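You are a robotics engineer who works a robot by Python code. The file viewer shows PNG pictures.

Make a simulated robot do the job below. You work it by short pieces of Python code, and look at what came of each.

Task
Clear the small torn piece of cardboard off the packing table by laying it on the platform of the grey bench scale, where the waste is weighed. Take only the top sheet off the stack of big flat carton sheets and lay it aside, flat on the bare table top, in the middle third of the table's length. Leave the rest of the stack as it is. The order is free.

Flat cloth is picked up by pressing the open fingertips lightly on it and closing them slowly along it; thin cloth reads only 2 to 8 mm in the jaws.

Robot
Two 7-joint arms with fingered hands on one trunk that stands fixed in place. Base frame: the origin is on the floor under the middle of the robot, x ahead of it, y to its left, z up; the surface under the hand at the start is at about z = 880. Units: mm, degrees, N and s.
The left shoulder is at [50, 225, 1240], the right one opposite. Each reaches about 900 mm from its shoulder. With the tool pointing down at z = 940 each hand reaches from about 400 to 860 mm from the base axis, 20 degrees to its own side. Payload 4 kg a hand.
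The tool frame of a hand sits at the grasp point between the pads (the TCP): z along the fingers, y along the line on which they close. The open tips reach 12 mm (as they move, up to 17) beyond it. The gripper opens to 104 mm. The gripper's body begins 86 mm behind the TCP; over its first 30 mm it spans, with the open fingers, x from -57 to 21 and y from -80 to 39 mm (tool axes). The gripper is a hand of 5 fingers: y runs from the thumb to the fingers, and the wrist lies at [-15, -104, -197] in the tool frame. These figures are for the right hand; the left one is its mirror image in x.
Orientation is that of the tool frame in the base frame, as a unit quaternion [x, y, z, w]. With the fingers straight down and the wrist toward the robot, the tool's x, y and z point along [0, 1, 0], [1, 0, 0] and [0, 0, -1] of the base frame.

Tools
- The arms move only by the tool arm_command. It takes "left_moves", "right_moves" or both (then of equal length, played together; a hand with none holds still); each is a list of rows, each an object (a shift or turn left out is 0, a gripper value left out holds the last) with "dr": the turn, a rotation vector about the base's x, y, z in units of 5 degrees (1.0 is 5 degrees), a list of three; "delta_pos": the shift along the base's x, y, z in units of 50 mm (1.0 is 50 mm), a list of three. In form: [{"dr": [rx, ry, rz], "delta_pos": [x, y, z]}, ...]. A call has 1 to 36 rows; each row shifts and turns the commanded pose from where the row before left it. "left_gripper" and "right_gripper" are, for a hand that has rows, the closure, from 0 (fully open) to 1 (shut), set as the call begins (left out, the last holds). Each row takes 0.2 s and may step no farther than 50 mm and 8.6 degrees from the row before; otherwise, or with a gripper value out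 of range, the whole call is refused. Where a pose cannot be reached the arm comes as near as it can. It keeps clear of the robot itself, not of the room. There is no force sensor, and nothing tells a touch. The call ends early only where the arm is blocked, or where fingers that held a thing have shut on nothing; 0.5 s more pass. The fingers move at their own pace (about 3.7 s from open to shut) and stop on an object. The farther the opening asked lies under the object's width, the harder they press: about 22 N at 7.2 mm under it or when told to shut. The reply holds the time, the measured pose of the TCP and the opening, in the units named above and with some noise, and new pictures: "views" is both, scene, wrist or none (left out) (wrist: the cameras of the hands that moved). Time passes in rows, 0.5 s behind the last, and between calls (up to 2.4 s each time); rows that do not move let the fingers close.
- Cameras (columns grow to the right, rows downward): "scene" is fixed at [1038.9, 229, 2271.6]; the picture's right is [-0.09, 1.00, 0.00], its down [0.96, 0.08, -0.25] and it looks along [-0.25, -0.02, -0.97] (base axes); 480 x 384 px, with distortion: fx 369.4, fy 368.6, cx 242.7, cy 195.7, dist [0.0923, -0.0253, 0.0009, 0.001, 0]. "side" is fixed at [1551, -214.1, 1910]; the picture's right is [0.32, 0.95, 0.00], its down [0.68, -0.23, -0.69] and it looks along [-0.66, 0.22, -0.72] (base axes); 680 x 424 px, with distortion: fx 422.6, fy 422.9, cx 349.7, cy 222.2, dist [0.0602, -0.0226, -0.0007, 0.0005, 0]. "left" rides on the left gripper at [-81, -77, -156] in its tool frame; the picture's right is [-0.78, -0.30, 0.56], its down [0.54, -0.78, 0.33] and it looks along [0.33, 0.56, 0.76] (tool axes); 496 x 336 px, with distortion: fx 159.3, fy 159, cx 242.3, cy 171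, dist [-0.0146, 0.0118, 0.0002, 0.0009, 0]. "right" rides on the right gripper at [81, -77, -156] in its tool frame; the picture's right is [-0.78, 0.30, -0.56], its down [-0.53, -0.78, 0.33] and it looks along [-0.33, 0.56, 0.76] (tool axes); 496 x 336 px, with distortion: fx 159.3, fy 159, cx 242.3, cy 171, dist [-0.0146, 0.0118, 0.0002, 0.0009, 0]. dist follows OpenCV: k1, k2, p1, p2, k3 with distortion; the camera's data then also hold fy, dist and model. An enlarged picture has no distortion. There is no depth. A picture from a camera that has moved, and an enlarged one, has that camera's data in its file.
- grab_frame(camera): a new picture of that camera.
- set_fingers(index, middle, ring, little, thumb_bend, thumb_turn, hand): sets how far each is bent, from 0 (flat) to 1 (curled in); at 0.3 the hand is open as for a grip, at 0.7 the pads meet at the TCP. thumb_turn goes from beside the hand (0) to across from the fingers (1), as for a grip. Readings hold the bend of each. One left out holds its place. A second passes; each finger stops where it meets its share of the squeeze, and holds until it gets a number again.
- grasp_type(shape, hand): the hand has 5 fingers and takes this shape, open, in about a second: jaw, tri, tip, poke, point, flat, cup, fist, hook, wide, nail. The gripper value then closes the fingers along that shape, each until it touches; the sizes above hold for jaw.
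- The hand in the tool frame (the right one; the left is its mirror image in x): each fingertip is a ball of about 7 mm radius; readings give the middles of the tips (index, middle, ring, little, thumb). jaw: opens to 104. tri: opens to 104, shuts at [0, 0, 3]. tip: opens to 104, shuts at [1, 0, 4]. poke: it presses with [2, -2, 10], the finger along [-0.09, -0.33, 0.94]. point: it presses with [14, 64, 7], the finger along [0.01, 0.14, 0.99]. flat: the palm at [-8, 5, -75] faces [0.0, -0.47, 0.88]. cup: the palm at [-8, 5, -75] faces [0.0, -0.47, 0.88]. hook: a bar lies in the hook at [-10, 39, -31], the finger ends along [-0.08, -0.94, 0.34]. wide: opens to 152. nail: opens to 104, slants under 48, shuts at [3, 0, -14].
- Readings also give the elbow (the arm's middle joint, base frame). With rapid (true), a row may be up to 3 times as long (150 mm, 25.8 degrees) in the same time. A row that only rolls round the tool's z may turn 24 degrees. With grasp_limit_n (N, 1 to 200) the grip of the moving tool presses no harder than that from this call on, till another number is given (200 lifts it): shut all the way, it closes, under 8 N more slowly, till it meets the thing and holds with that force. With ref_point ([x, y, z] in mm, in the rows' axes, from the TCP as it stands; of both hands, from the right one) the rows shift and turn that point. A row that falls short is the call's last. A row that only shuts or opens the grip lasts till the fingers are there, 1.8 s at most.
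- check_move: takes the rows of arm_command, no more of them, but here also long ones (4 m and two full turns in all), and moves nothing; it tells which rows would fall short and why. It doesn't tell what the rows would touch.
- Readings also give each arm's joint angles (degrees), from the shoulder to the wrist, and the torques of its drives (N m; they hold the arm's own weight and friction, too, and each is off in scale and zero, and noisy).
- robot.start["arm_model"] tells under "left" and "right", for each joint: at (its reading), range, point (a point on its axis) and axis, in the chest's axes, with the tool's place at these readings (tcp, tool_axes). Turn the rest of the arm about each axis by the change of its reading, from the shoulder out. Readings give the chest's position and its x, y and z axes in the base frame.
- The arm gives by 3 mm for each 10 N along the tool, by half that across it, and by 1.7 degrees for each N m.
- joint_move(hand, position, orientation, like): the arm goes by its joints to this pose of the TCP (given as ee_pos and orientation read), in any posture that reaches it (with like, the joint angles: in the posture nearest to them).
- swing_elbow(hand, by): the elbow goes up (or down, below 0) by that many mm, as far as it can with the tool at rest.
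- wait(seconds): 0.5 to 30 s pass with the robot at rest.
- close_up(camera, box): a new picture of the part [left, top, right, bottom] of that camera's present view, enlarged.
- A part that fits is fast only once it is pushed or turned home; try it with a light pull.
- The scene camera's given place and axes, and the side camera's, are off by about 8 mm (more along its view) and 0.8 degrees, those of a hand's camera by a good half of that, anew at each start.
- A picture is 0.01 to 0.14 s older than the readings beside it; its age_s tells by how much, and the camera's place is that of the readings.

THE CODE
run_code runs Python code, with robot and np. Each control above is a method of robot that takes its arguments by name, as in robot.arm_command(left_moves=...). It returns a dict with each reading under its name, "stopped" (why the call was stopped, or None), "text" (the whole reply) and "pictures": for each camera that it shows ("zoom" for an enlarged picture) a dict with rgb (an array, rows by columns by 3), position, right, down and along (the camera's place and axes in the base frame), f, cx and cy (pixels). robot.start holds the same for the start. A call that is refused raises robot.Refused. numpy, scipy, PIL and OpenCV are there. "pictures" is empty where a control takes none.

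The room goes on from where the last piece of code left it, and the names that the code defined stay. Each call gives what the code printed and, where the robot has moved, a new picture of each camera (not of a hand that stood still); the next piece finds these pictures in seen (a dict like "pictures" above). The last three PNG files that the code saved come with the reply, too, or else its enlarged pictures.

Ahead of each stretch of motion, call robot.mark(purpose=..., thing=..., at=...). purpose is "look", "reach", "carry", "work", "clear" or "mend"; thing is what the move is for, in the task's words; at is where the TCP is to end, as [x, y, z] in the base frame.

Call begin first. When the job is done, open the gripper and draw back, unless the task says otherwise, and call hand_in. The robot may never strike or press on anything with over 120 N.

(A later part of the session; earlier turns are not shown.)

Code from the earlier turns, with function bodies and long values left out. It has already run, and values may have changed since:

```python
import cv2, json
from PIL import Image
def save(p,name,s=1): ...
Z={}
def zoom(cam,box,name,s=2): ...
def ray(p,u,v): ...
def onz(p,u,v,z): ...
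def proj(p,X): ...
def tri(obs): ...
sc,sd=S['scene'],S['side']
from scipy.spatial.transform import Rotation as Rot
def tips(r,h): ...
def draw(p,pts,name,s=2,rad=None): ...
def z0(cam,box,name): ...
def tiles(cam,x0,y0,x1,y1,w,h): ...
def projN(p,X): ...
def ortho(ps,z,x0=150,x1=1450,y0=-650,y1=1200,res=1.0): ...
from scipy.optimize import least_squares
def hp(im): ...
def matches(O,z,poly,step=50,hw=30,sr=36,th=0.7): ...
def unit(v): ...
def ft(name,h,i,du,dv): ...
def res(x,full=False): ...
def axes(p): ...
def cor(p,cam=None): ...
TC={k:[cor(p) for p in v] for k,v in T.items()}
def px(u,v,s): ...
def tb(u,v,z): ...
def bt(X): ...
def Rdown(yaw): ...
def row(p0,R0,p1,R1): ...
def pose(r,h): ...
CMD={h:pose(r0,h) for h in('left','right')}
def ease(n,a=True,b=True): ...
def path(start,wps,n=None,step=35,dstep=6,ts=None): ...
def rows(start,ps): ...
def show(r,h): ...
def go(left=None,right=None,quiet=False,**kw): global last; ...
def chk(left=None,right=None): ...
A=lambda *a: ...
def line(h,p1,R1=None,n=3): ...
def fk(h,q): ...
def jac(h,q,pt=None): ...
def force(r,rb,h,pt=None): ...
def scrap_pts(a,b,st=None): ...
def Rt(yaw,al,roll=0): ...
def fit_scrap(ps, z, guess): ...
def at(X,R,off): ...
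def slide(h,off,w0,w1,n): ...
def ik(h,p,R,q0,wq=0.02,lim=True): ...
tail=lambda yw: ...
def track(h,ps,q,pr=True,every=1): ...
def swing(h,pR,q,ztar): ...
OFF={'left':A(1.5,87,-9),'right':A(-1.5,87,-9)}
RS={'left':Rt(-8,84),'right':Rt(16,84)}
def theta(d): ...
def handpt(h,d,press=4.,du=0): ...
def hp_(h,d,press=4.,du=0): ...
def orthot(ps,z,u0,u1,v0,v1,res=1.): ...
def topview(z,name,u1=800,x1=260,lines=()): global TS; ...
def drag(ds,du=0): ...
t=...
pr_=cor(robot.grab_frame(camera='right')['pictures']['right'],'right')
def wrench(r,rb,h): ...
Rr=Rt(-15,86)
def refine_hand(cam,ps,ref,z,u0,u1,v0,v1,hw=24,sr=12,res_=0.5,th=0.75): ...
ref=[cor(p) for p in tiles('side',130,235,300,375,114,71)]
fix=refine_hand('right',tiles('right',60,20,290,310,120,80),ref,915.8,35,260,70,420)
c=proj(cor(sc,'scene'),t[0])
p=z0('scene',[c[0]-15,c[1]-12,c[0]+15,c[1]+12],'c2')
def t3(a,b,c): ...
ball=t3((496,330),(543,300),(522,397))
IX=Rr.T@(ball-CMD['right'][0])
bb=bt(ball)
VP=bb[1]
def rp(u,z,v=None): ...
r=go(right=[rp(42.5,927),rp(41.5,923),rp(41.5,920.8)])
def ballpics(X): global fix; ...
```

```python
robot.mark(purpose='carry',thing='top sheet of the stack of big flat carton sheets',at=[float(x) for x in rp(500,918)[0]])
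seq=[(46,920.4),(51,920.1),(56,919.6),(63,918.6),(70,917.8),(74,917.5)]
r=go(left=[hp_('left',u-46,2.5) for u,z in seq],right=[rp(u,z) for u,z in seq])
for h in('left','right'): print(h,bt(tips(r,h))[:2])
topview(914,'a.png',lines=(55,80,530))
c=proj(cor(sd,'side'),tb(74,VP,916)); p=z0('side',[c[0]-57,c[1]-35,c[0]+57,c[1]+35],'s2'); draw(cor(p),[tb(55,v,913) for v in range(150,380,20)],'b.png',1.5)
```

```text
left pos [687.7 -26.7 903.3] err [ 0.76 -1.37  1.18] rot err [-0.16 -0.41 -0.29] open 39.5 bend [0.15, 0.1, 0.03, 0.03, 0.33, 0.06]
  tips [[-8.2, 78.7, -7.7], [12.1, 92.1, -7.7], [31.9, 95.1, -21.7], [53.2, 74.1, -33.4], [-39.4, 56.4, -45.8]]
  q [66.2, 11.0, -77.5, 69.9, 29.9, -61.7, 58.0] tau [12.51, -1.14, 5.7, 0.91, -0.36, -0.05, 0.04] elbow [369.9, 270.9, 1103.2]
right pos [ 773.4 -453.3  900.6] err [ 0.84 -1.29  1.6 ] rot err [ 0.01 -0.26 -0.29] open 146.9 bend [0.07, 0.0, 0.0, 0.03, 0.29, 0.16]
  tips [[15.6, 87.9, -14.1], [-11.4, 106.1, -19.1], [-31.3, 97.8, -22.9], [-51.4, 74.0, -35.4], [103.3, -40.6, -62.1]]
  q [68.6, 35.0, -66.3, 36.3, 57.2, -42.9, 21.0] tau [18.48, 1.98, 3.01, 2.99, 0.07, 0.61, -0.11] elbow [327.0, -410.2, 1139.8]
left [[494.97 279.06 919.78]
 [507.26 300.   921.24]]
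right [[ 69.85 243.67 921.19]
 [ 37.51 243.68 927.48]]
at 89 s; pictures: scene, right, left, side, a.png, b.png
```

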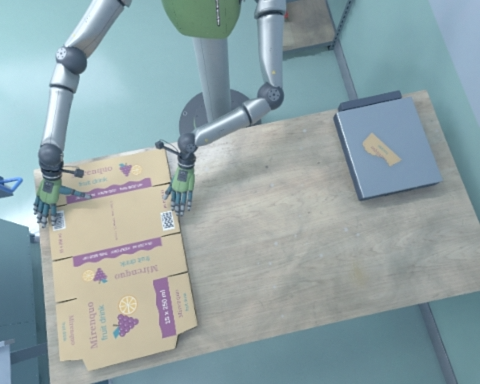

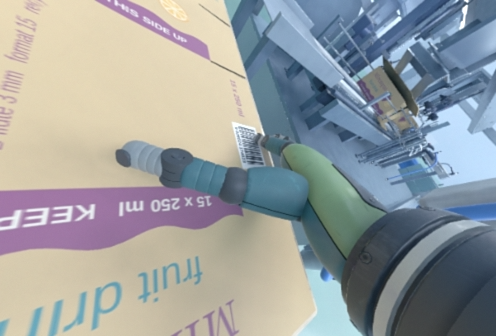

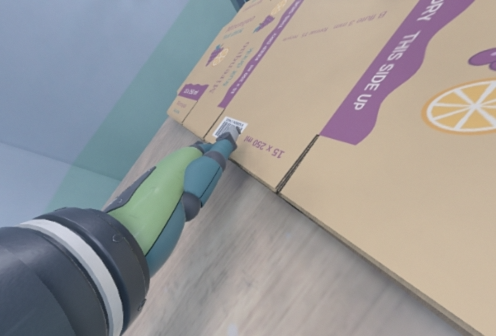

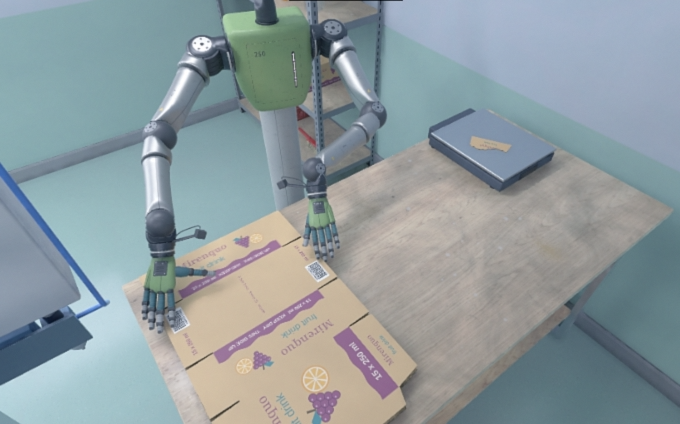

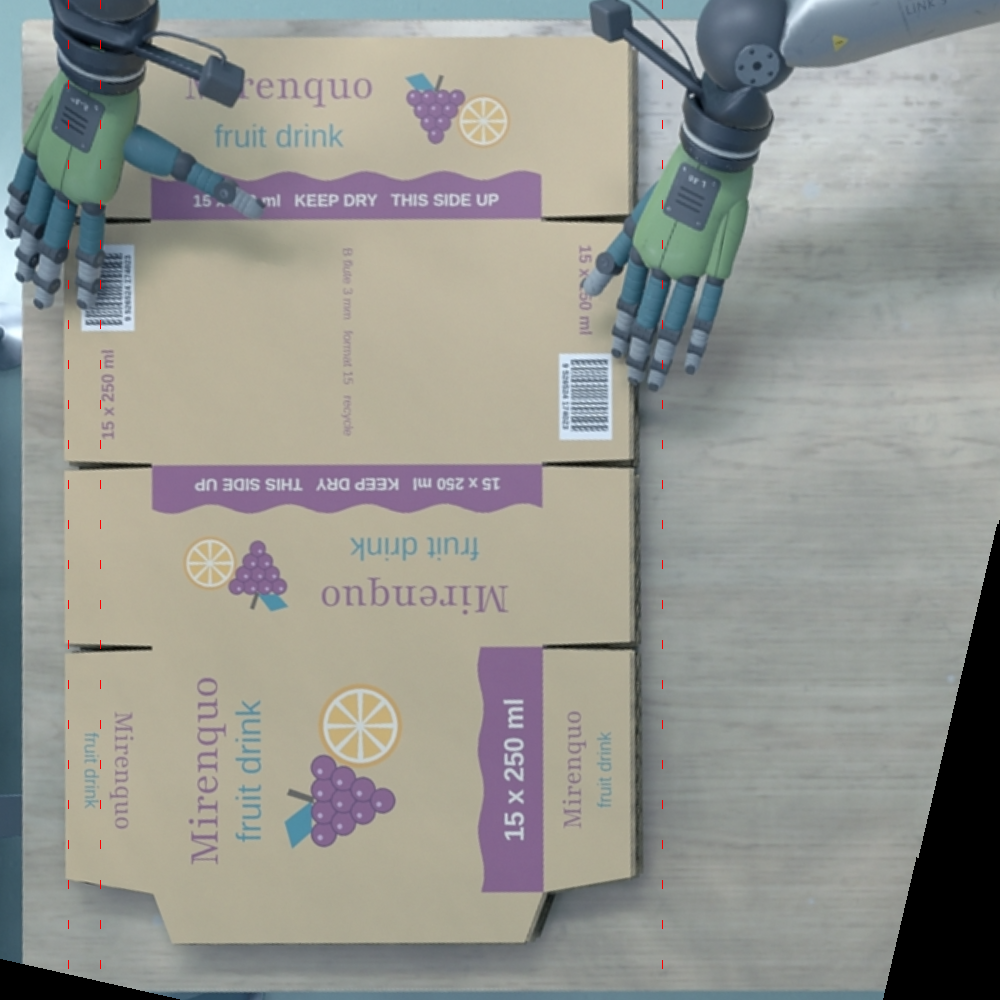

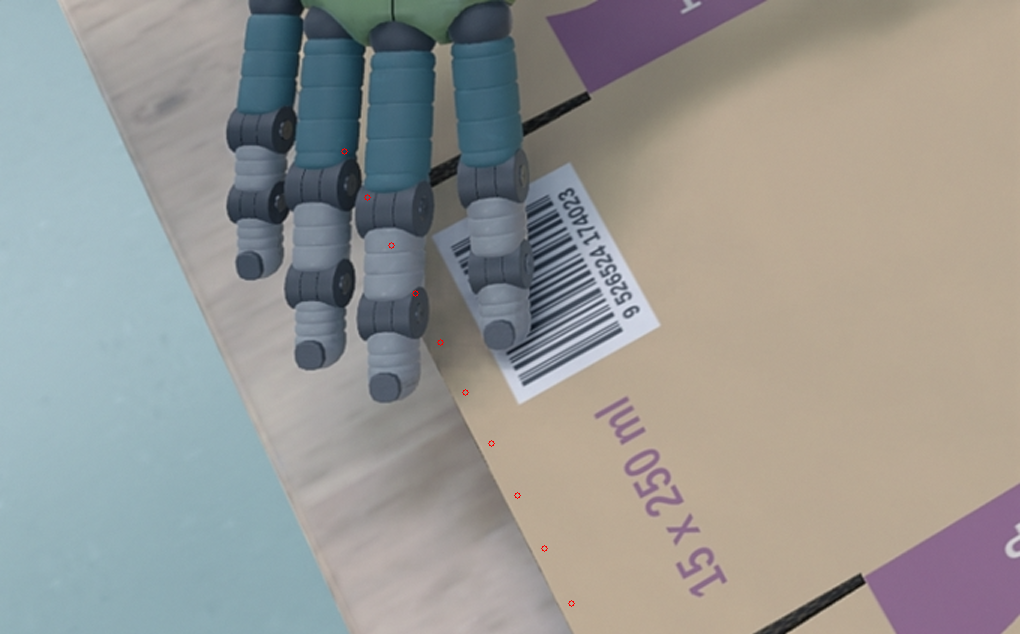

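```python
robot.mark(purpose='mend',thing='top sheet of the stack of big flat carton sheets',at=[float(x) for x in rp(41,917)[0]])
seq=[(73,925),(64,930),(50,930),(42,927),(41,921),(41,916.5)]
r=go(left=[hp_('left',28,p_) for p_ in(-3,-9,-12,-12,-12,-12)],right=[rp(u,z) for u,z in seq]); rb=r
for h in('left','right'): print(h,bt(tips(r,h))[:2])
ballpics(tb(41,VP,917.4))
```

```text
left pos [687.8 -24.5 916.9] err [0.86 0.83 0.28] rot err [ 0.02 -0.1  -0.2 ] open 39.1 bend [0.13, 0.1, 0.03, 0.03, 0.33, 0.06]
  tips [[-8.4, 80.9, -8.8], [10.3, 92.7, -9.0], [31.9, 95.1, -21.7], [53.2, 74.1, -33.4], [-39.4, 56.4, -45.8]]
  q [67.1, 11.3, -76.8, 71.1, 30.9, -63.5, 57.4] tau [13.61, -1.95, 6.87, 1.03, -0.58, 0.3, 0.06] elbow [372.4, 272.3, 1107.3]
right pos [ 782.4 -483.8  898.2] err [-0.38 -0.41  0.2 ] rot err [-0.02  0.16 -0.21] open 145.5 bend [0.07, 0.0, 0.0, 0.03, 0.29, 0.16]
  tips [[15.6, 87.0, -14.2], [-11.4, 106.1, -19.1], [-31.3, 97.8, -22.9], [-51.4, 74.0, -35.4], [103.3, -40.6, -62.1]]
  q [72.2, 27.7, -61.2, 15.8, 65.0, -39.5, 2.0] tau [20.85, 1.88, 0.9, 4.11, -0.16, 1.18, 0.21] elbow [355.0, -371.5, 1153.1]
left [[495.97 281.74 934.23]
 [507.56 300.51 935.69]]
right [[ 38.64 242.22 918.19]
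 [  5.8  243.08 924.39]]
101 [-1.96  0.33 -1.39 -0.17 -0.05  0.12] 0.05774024489198837
[514.48 350.49]
[522.95 325.66]
[480.12 390.58]
at 90 s; pictures: scene, right, left, side, a.png, b.png, c.png
```

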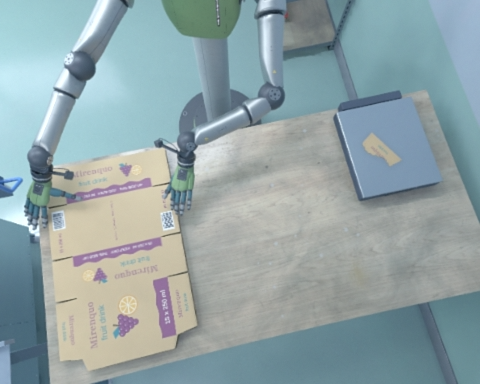

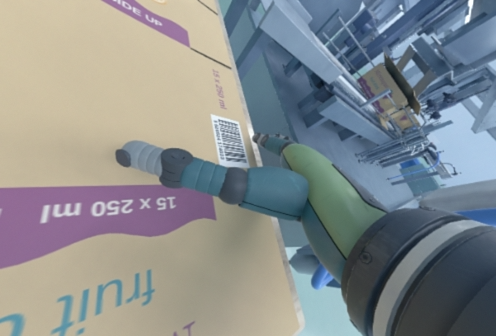

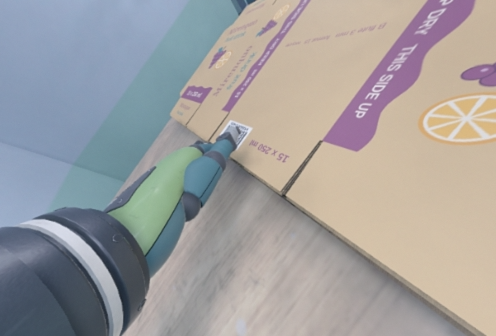

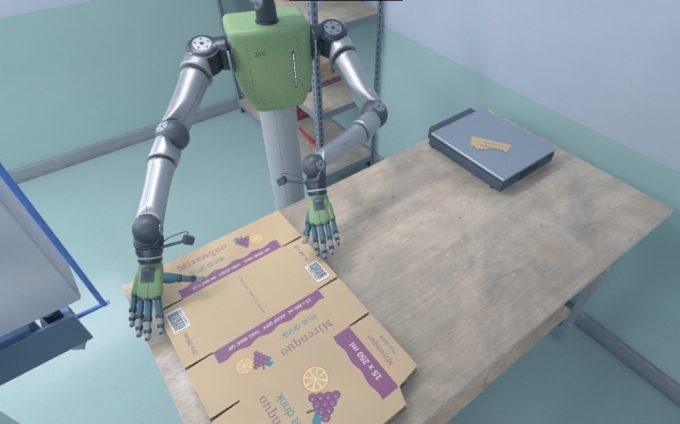

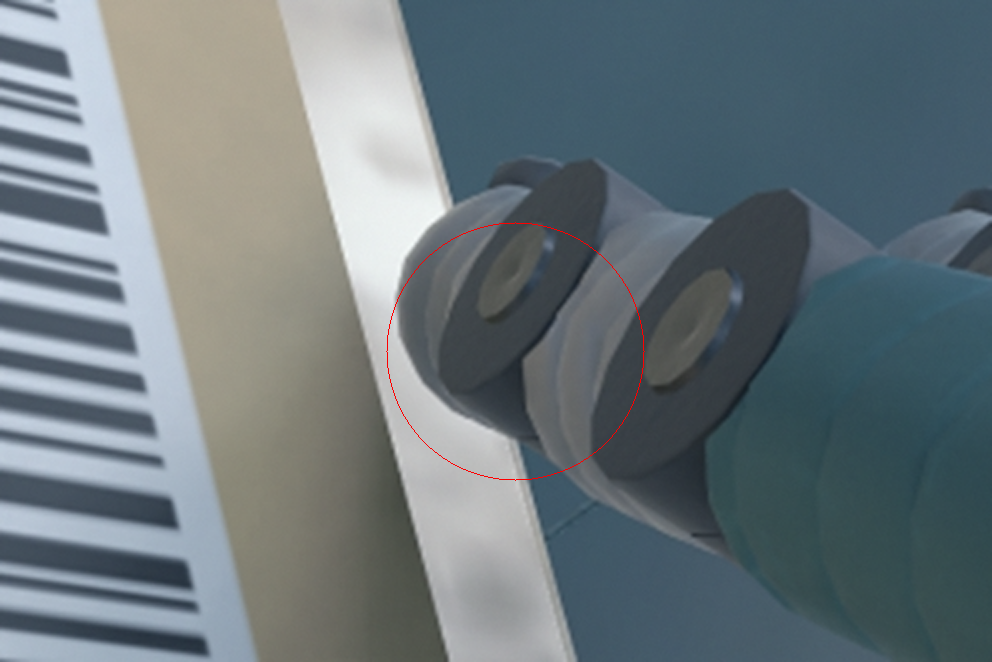

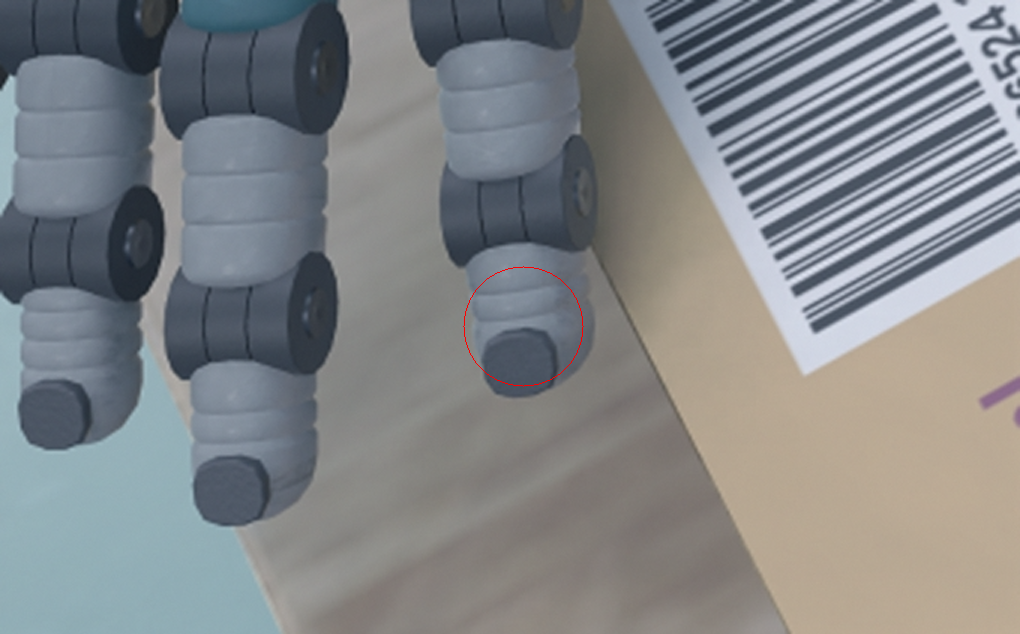

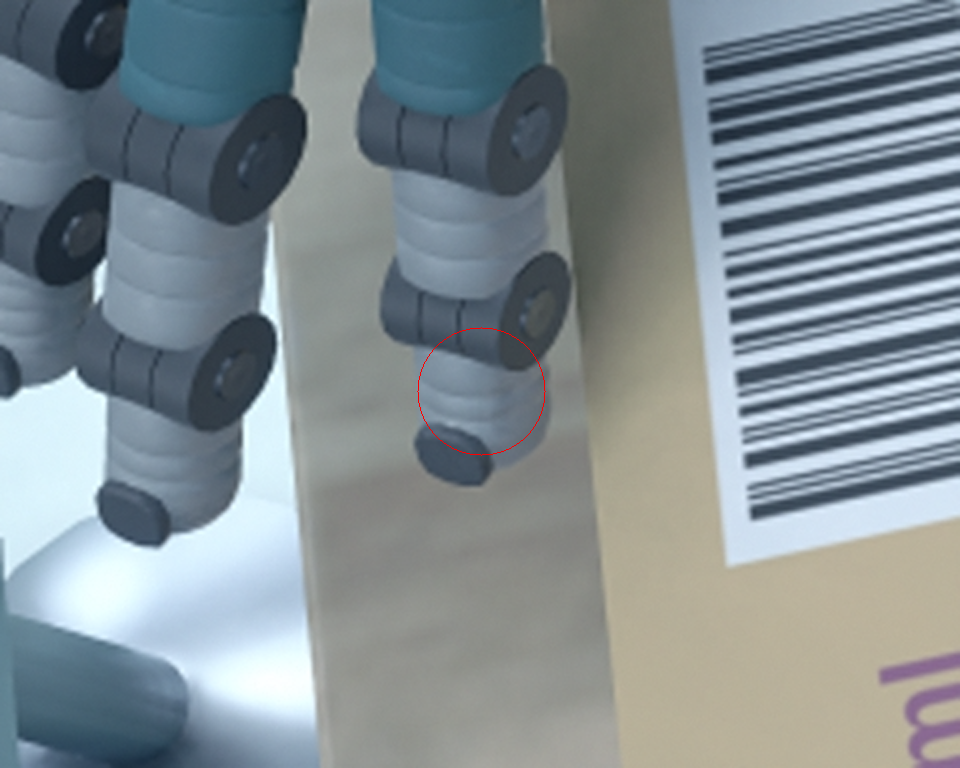

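```python
ball=t3((526,309),(534,332),(485,409))
def stackcheck(name='a.png'):
    p=z0('side',[340,345,460,424],'s_stack1b')
    A1=np.array(Z['s_stack1']['rgb']).astype(np.uint8)[60:380,300:460]; B1=np.array(p['rgb']).astype(np.uint8)[60:380,300:460]
    Image.fromarray(np.hstack([A1,B1,np.clip(128+2*(B1.astype(int)-A1),0,255).astype(np.uint8)])).resize((960,640),Image.LANCZOS).save(name)
robot.mark(purpose='carry',thing='top sheet of the stack of big flat carton sheets',at=[float(x) for x in rp(500,916)[0]])
r=go(right=[rp(u,z) for u,z in((43,915.7),(46,915.3),(49,915.3),(52,915.3),(55,915.3))]); print(bt(tips(r,'right'))[0],force(r,rb,'right',tips(r,'right')[0]))
stackcheck()
c=proj(cor(sd,'side'),tb(55,VP,916)); p=z0('side',[c[0]-40,c[1]-25,c[0]+40,c[1]+25],'s2'); draw(cor(p),[tb(51.7,v,915.8) for v in range(150,380,10)],'b.png',1.5)
c=proj(cor(sc,'scene'),tb(55,VP,916)); p=z0('scene',[c[0]-25,c[1]-20,c[0]+25,c[1]+20],'c2'); draw(cor(p),[tb(51.7,v,915.8) for v in range(150,380,10)],'c.png',2)
```

```text
[ 41.51 241.19 918.82] [0.7, 0.5, 0.2] [ 41.5  241.08 918.87] [0.6, 0.6]
right pos [ 779.2 -470.7  897.7] err [ 0.76 -0.62  0.9 ] rot err [ 0.04 -0.1  -0.46] open 145.9 bend [0.06, 0.0, 0.0, 0.03, 0.29, 0.16]
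  tips [[15.6, 87.0, -14.2], [-11.4, 106.1, -19.1], [-31.3, 97.8, -22.9], [-51.4, 74.0, -35.4], [103.3, -40.6, -62.1]]
  q [69.7, 31.9, -63.6, 27.1, 60.5, -41.2, 12.4] tau [18.73, 1.17, 2.43, 3.81, 0.01, 0.79, 0.05] elbow [337.2, -395.0, 1144.7]
[ 51.75 242.99 918.07] [ 1.33 -1.    0.92]
at 92 s; pictures: scene, right, side, a.png, b.png, c.png
```

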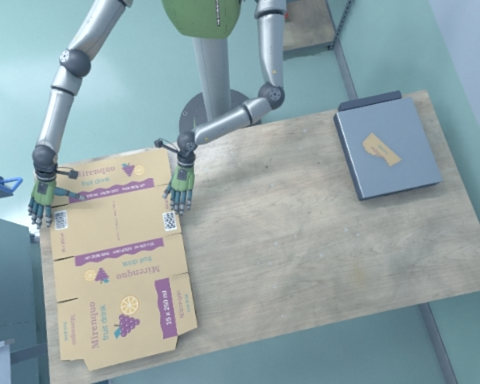

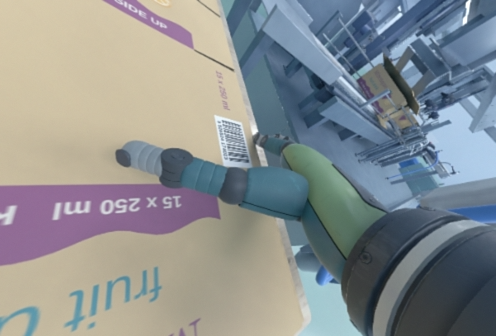

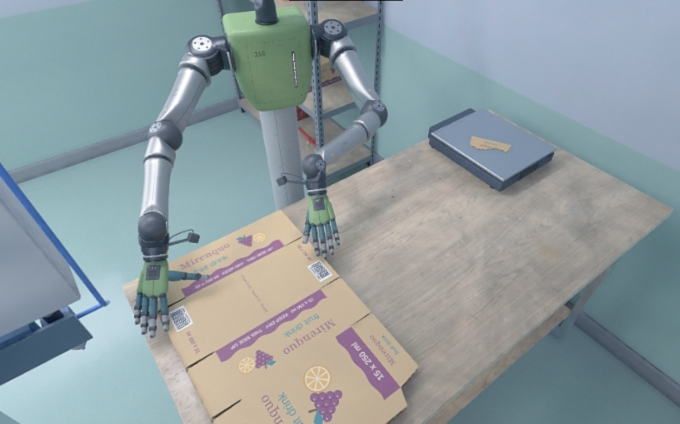

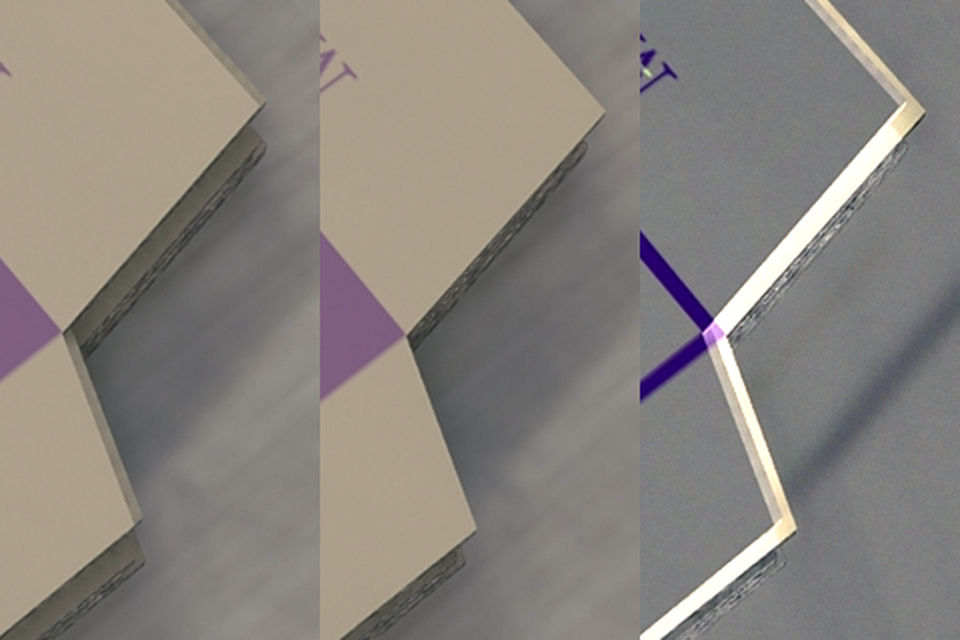

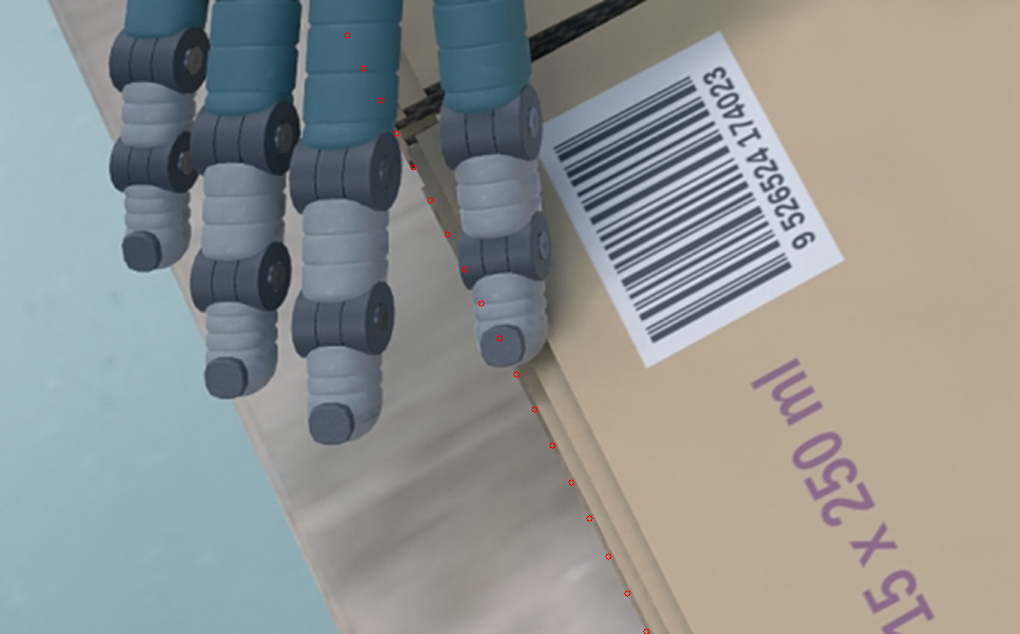

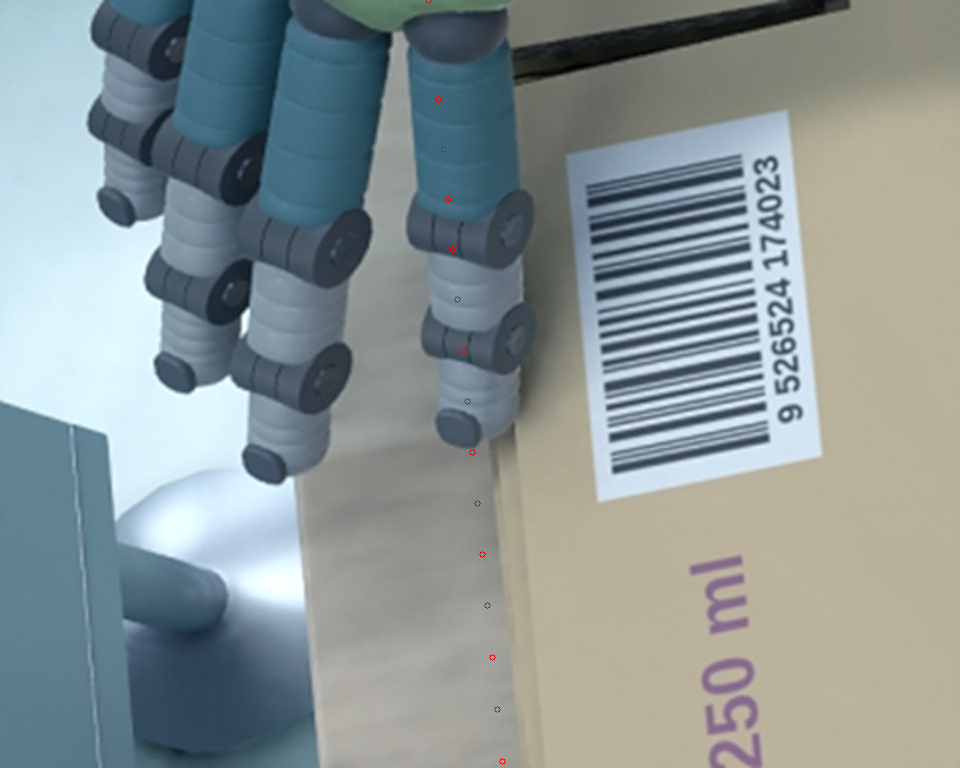

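```python
pc=cor(Z['s2']); print([bt(onz(pc,*px(u,v,1.5),z)).round(1) for u,v,z in((693,632,915.8),(670,632,912.8),(648,632,909.8))])
r=go(right=[rp(u,z) for u,z in((57,915.9),(60,916.0),(63,916.0))]); print(bt(tips(r,'right'))[0],force(r,rb,'right',tips(r,'right')[0]))
c=proj(cor(sd,'side'),tb(55,VP,916)); p=z0('side',[c[0]-40,c[1]-25,c[0]+40,c[1]+25],'s2'); draw(cor(p),[tb(51.7,v,915.8) for v in range(150,380,10)],'b.png',1.5)
```

```text
[array([ 59.2, 325.6, 915.8]), array([ 55.4, 320.9, 912.8]), array([ 51.8, 316.4, 909.8])]
right pos [ 776.5 -463.6  896.9] err [ 0.53 -1.13 -0.6 ] rot err [-0.05 -0.17 -0.46] open 145.8 bend [0.07, 0.0, 0.0, 0.03, 0.34, 0.16]
  tips [[15.6, 87.0, -14.2], [-11.4, 106.1, -19.1], [-31.3, 97.8, -22.9], [-51.4, 74.0, -35.4], [103.3, -40.6, -62.1]]
  q [69.0, 33.2, -64.3, 31.2, 58.7, -41.9, 16.2] tau [18.84, 1.21, 2.47, 3.97, 0.13, 0.74, -0.09] elbow [337.1, -401.9, 1139.3]
[ 59.38 242.61 917.39] [ 3.16 -1.67 -0.09]
at 92 s; pictures: scene, right, side, b.png
```

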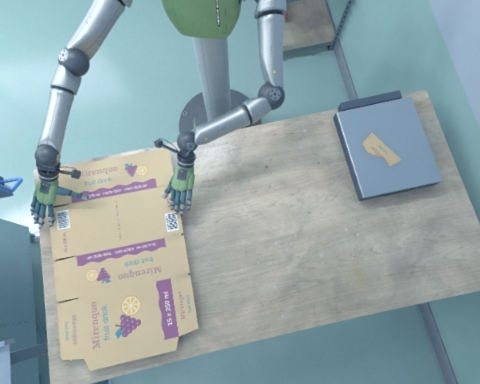

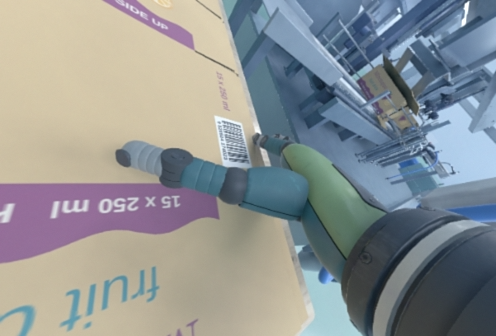

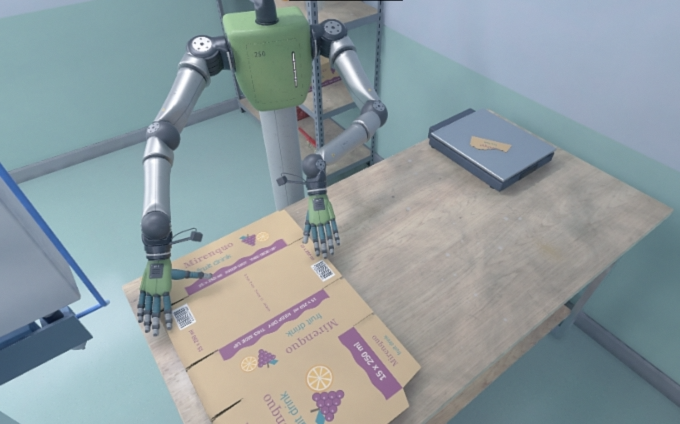

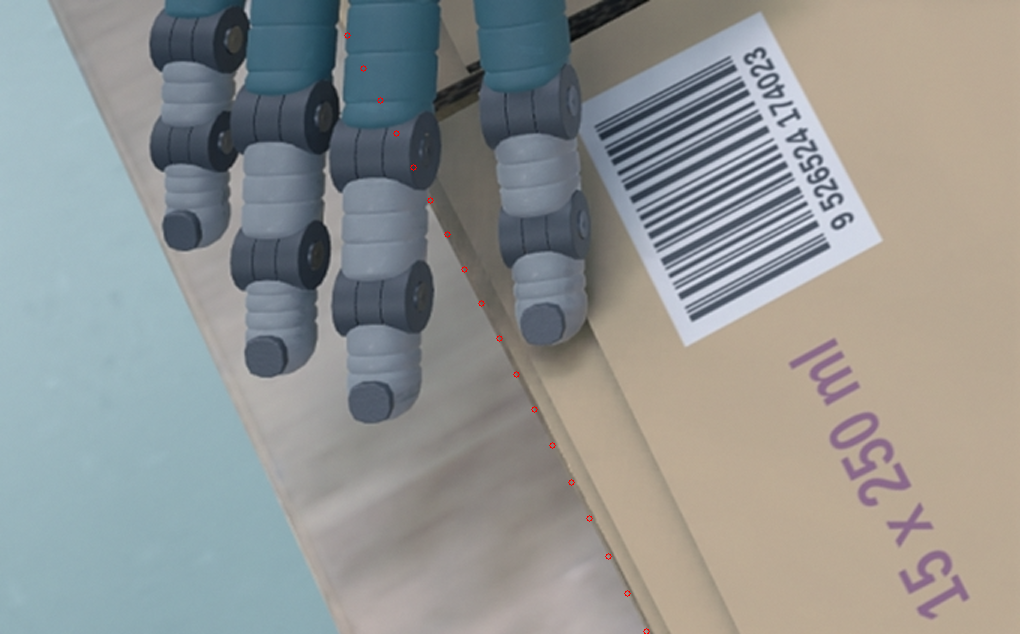

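```python
seq=[(66,915.6),(73,915.2),(83,915.0),(93,915.0),(100,915.0),(103,915.0)]
r=go(right=[rp(u,z) for u,z in seq],left=[hp_('left',d,p_) for d,p_ in((28,-12),(28,-10),(28,-7),(29,-4),(33,-1),(36,1.5))])
for h in('left','right'): print(h,bt(tips(r,h))[:2])
topview(915.8,'a.png',lines=(55,107,557))
c=proj(cor(sd,'side'),tb(85,VP,916)); p=z0('side',[c[0]-57,c[1]-35,c[0]+57,c[1]+35],'s2'); draw(cor(p),[tb(55.4,v,912.8) for v in range(150,380,10)],'b.png',1.5)
```

```text
left pos [684.9 -18.2 904.6] err [ 0.43 -0.48  1.48] rot err [ 0.01 -0.26 -0.2 ] open 39.1 bend [0.13, 0.1, 0.03, 0.03, 0.33, 0.06]
  tips [[-8.4, 80.9, -8.8], [10.3, 92.7, -9.0], [31.9, 95.1, -21.7], [53.2, 74.1, -33.4], [-39.4, 56.4, -45.8]]
  q [65.7, 12.3, -77.0, 71.7, 29.9, -62.4, 57.8] tau [13.27, -1.31, 6.5, 1.14, -0.55, 0.15, 0.12] elbow [367.2, 280.7, 1100.7]
right pos [ 765.3 -425.2  897.2] err [ 1.72 -0.76  0.7 ] rot err [-0.05 -0.16 -0.53] open 145.7 bend [0.06, 0.0, 0.0, 0.03, 0.34, 0.16]
  tips [[15.6, 87.0, -14.2], [-11.4, 106.1, -19.1], [-31.3, 97.8, -22.9], [-51.4, 74.0, -35.4], [103.3, -40.6, -62.1]]
  q [66.3, 37.2, -66.0, 45.8, 50.9, -45.9, 30.1] tau [17.15, 1.42, 2.92, 3.83, 0.11, 0.52, -0.02] elbow [321.8, -420.8, 1131.4]
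left [[502.88 280.89 922.15]
 [514.47 299.66 923.65]]
right [[ 99.26 243.81 917.69]
 [ 66.43 244.46 923.97]]
at 94 s; pictures: scene, right, left, side, a.png, b.png
```

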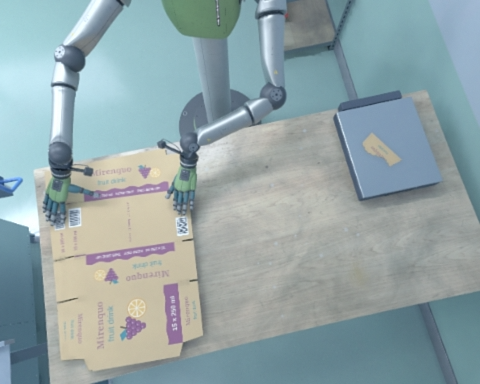

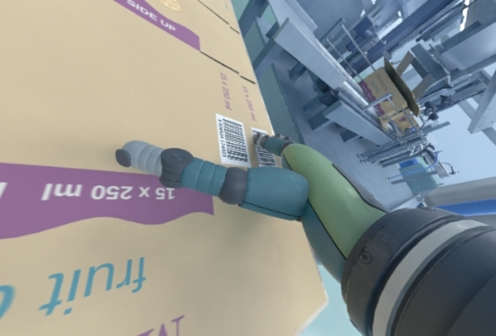

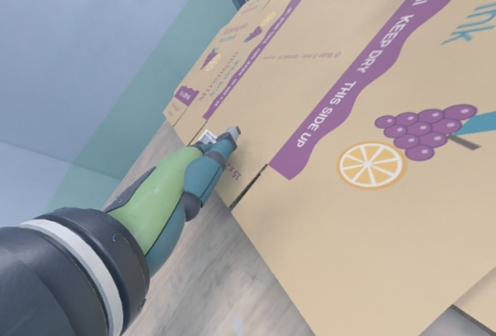

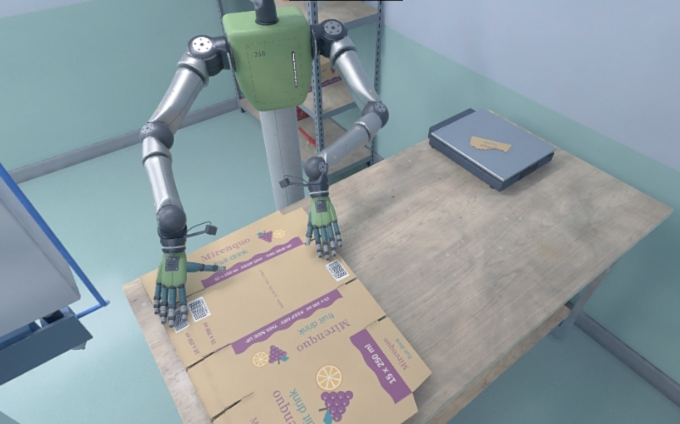

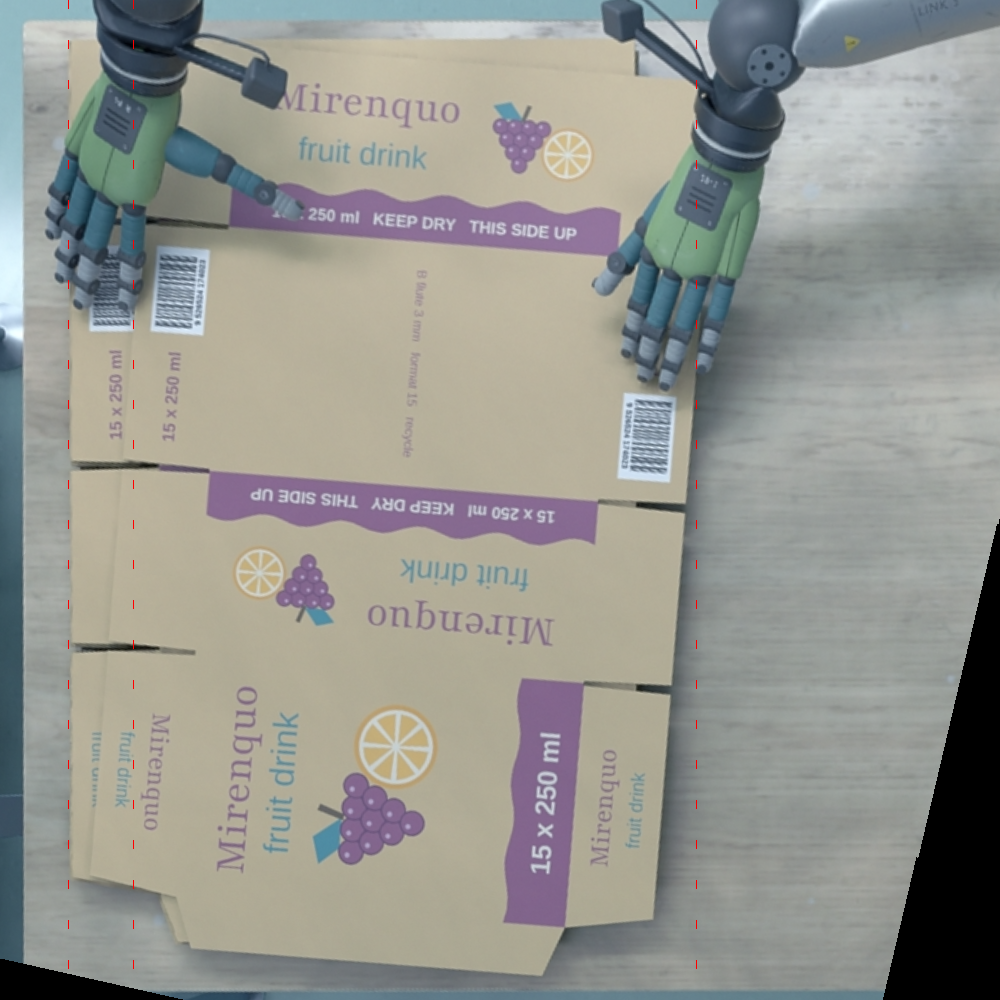

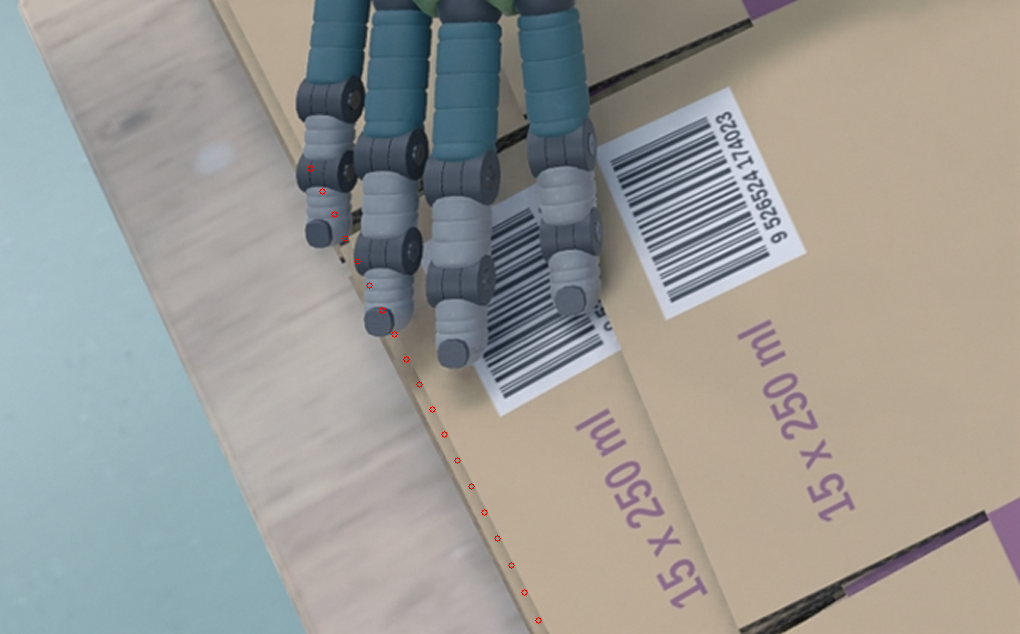

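```python
def lp(u,v,z): return at(tb(u,v,z),RS['left'],OFF['left'])
REF=orthot(TC['scene'],916.4,0,800,0,800,0.8)
sift=cv2.SIFT_create(contrastThreshold=0.02); mk=np.zeros(REF.shape[:2],np.uint8); mk[45:935,70:622]=255
kp0,de0=sift.detectAndCompute(cv2.cvtColor(REF,cv2.COLOR_RGB2GRAY),mk)
def sheets(z,u1=1150,k=2,ps=None):
    im=orthot(TS if ps is None else ps,z,0,u1,0,800,0.8); kp,de=sift.detectAndCompute(cv2.cvtColor(im,cv2.COLOR_RGB2GRAY),None)
    ms=[m[0] for m in cv2.BFMatcher().knnMatch(de,de0,k=2) if m[0].distance<0.85*m[1].distance]
    a=np.float32([kp0[m.trainIdx].pt for m in ms])*.8; b=np.float32([kp[m.queryIdx].pt for m in ms])*.8
    for i in range(k):
        M,inl=cv2.estimateAffinePartial2D(a,b,ransacReprojThreshold=1.5,maxIters=20000); inl=inl.ravel()>0
        c=a[inl].mean(0); th=np.arctan2(M[1,0],M[0,0]); R=A([np.cos(th),-np.sin(th)],[np.sin(th),np.cos(th)])
        print('z',z,'n',inl.sum(),'scale',round(np.hypot(M[0,0],M[1,0]),4),'rot',round(np.degrees(th),2),'centre shift',R@(A(276,391)-c)+b[inl].mean(0)-A(276,391),'at',c.round(0),'shift',b[inl].mean(0)-c)
        far=np.linalg.norm(a@M[:,:2].T+M[:,2]-b,axis=1)>15; a,b=a[far],b[far]
sheets(916.4,k=1); sheets(913.4)
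ss_=ease(7)
r=go(right=[rp(103,915)]+[rp(103+100*s,915) for s in ss_],left=[lp(510,290,919)]+[lp(510+100*s+3*s,290-27*s,918.5) for s in ss_])
for h in('left','right'): print(h,bt(tips(r,h))[:2])
topview(915.8,'a.png',lines=(55,207,657)); sheets(916.4,k=1); sheets(913.4)
```

```text
z 916.4 n 738 scale 0.9998 rot 4.74 centre shift [44.6  16.74] at [274. 429.] shift [41.48 16.41]
z 913.4 n 705 scale 1.002 rot 4.73 centre shift [43.81 16.34] at [280. 431.] shift [40.48 16.57]
z 913.4 n 289 scale 1.0019 rot -175.27 centre shift [  64.39 -217.01] at [275. 271.] shift [56.24 22.66]
left pos [626.8  71.1 902. ] err [-0.1  -0.75  1.48] rot err [-0.01 -0.42 -0.12] open 38.9 bend [0.14, 0.09, 0.03, 0.03, 0.33, 0.06]
  tips [[-9.4, 81.9, -10.2], [8.0, 93.9, -9.7], [31.9, 95.1, -21.7], [53.2, 74.1, -33.4], [-39.4, 56.4, -45.8]]
  q [61.5, 30.1, -76.5, 93.6, 28.7, -65.2, 60.8] tau [11.47, -0.44, 7.1, 0.74, -0.35, 0.11, -0.01] elbow [325.3, 383.1, 1095.0]
right pos [ 733.5 -329.8  896.6] err [ 0.89 -0.45  0.1 ] rot err [-0.05 -0.17 -0.62] open 146.1 bend [0.06, 0.0, 0.0, 0.03, 0.34, 0.16]
  tips [[15.8, 89.0, -15.4], [-11.4, 106.1, -19.1], [-31.3, 97.8, -22.9], [-51.4, 74.0, -35.4], [103.3, -40.6, -62.1]]
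  q [63.8, 38.9, -69.2, 65.9, 39.5, -55.3, 50.8] tau [16.78, 0.38, 4.1, 3.73, 0.04, 0.7, -0.14] elbow [306.3, -426.5, 1121.6]
left [[604.62 253.62 921.28]
 [614.96 272.04 922.14]]
right [[198.8  244.76 918.43]
 [166.85 243.65 923.37]]
z 916.4 n 703 scale 0.9998 rot 2.09 centre shift [150.32   6.49] at [271. 420.] shift [149.27   6.29]
z 913.4 n 676 scale 1.0021 rot 2.09 centre shift [149.76   6.05] at [274. 427.] shift [148.43   5.94]
z 913.4 n 288 scale 1.0022 rot -177.91 centre shift [ 159.65 -227.95] at [258. 261.] shift [190.6   33.39]
at 96 s; pictures: scene, right, left, side, a.png
```

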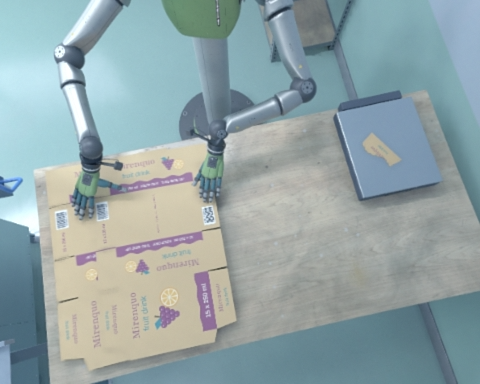

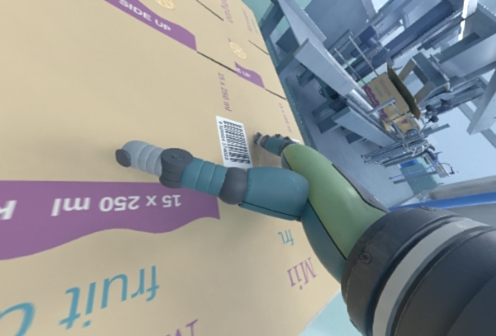

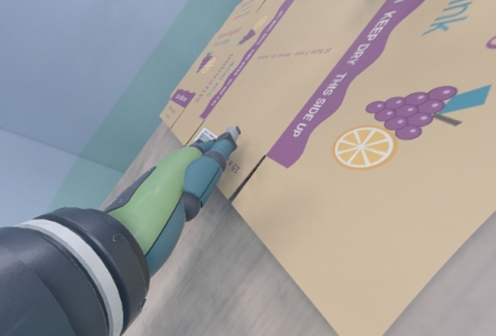

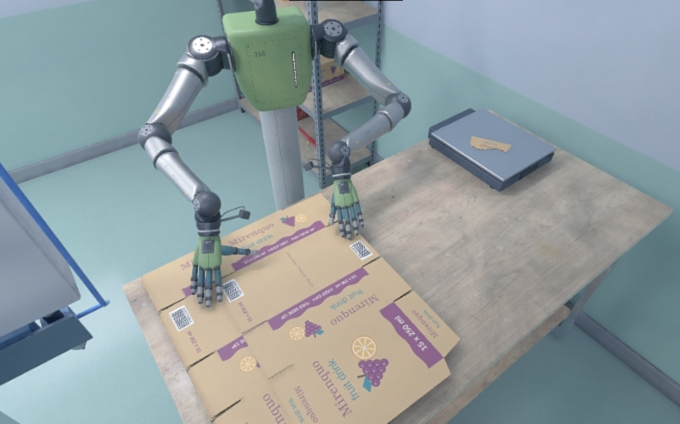

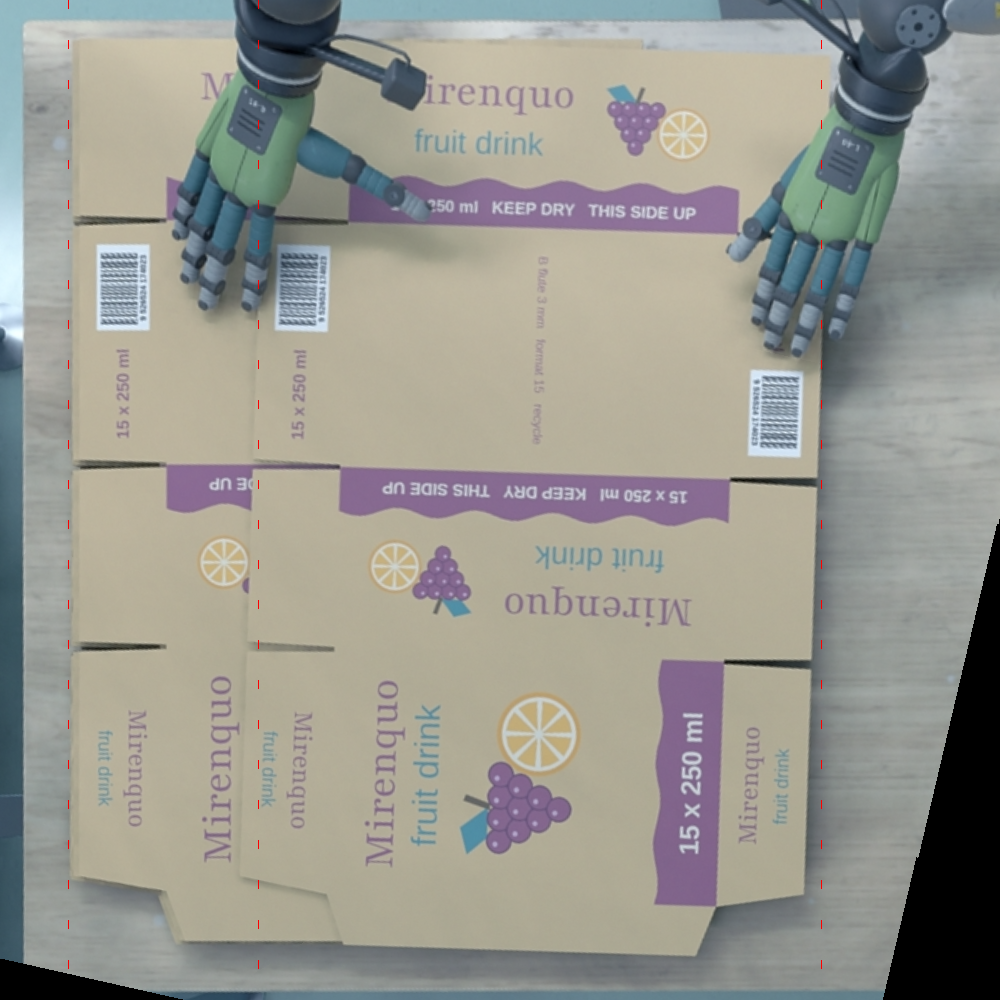

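```python
def stackview(name='a.png'):
    ps=[cor(z0('side',b,'t')) for b in([110,245,223,315],[140,300,253,370],[165,354,278,424],[225,185,338,255],[260,235,373,305])]
    a=orthot(ps,912.8,30,160,15,285,0.3); b=orthot(ps,912.8,30,160,280,550,0.3); c=orthot(ps,912.8,440,570,15,285,0.3)
    for im,u0 in((a,30),(b,30),(c,440)):
        for u in range(u0+20,u0+130,10):
            x=int(round((u-u0)/.3)); cv2.line(im,(x,0),(x,14 if u%50 else 30),(255,0,0),1)
            if u%50==0: cv2.putText(im,str(u),(x-15,44),0,0.5,(255,0,0))
    Image.fromarray(np.hstack([a,b,c])).save(name)
    return ps
ps=stackview()
def second(ps,v0=185,v1=280,u0=55,u1=125,z=912.8):
    t=cv2.cvtColor(orthot(TC['side'],915.8,u0,u1,v0,v1,0.3),cv2.COLOR_RGB2GRAY); im=cv2.cvtColor(orthot(ps,z,u0-9,u1+45,v0-12,v1+12,0.3),cv2.COLOR_RGB2GRAY)
    m=cv2.matchTemplate(im,t,cv2.TM_CCOEFF_NORMED); _,mx,_,(j,i)=cv2.minMaxLoc(m); print('second sheet shift du',round(j*.3-9-3.6,1),'dv',round(i*.3-12,1),round(mx,2))
second(ps)
```

```text
second sheet shift du 8.1 dv -1.2 0.93
at 96 s; pictures: a.png
```

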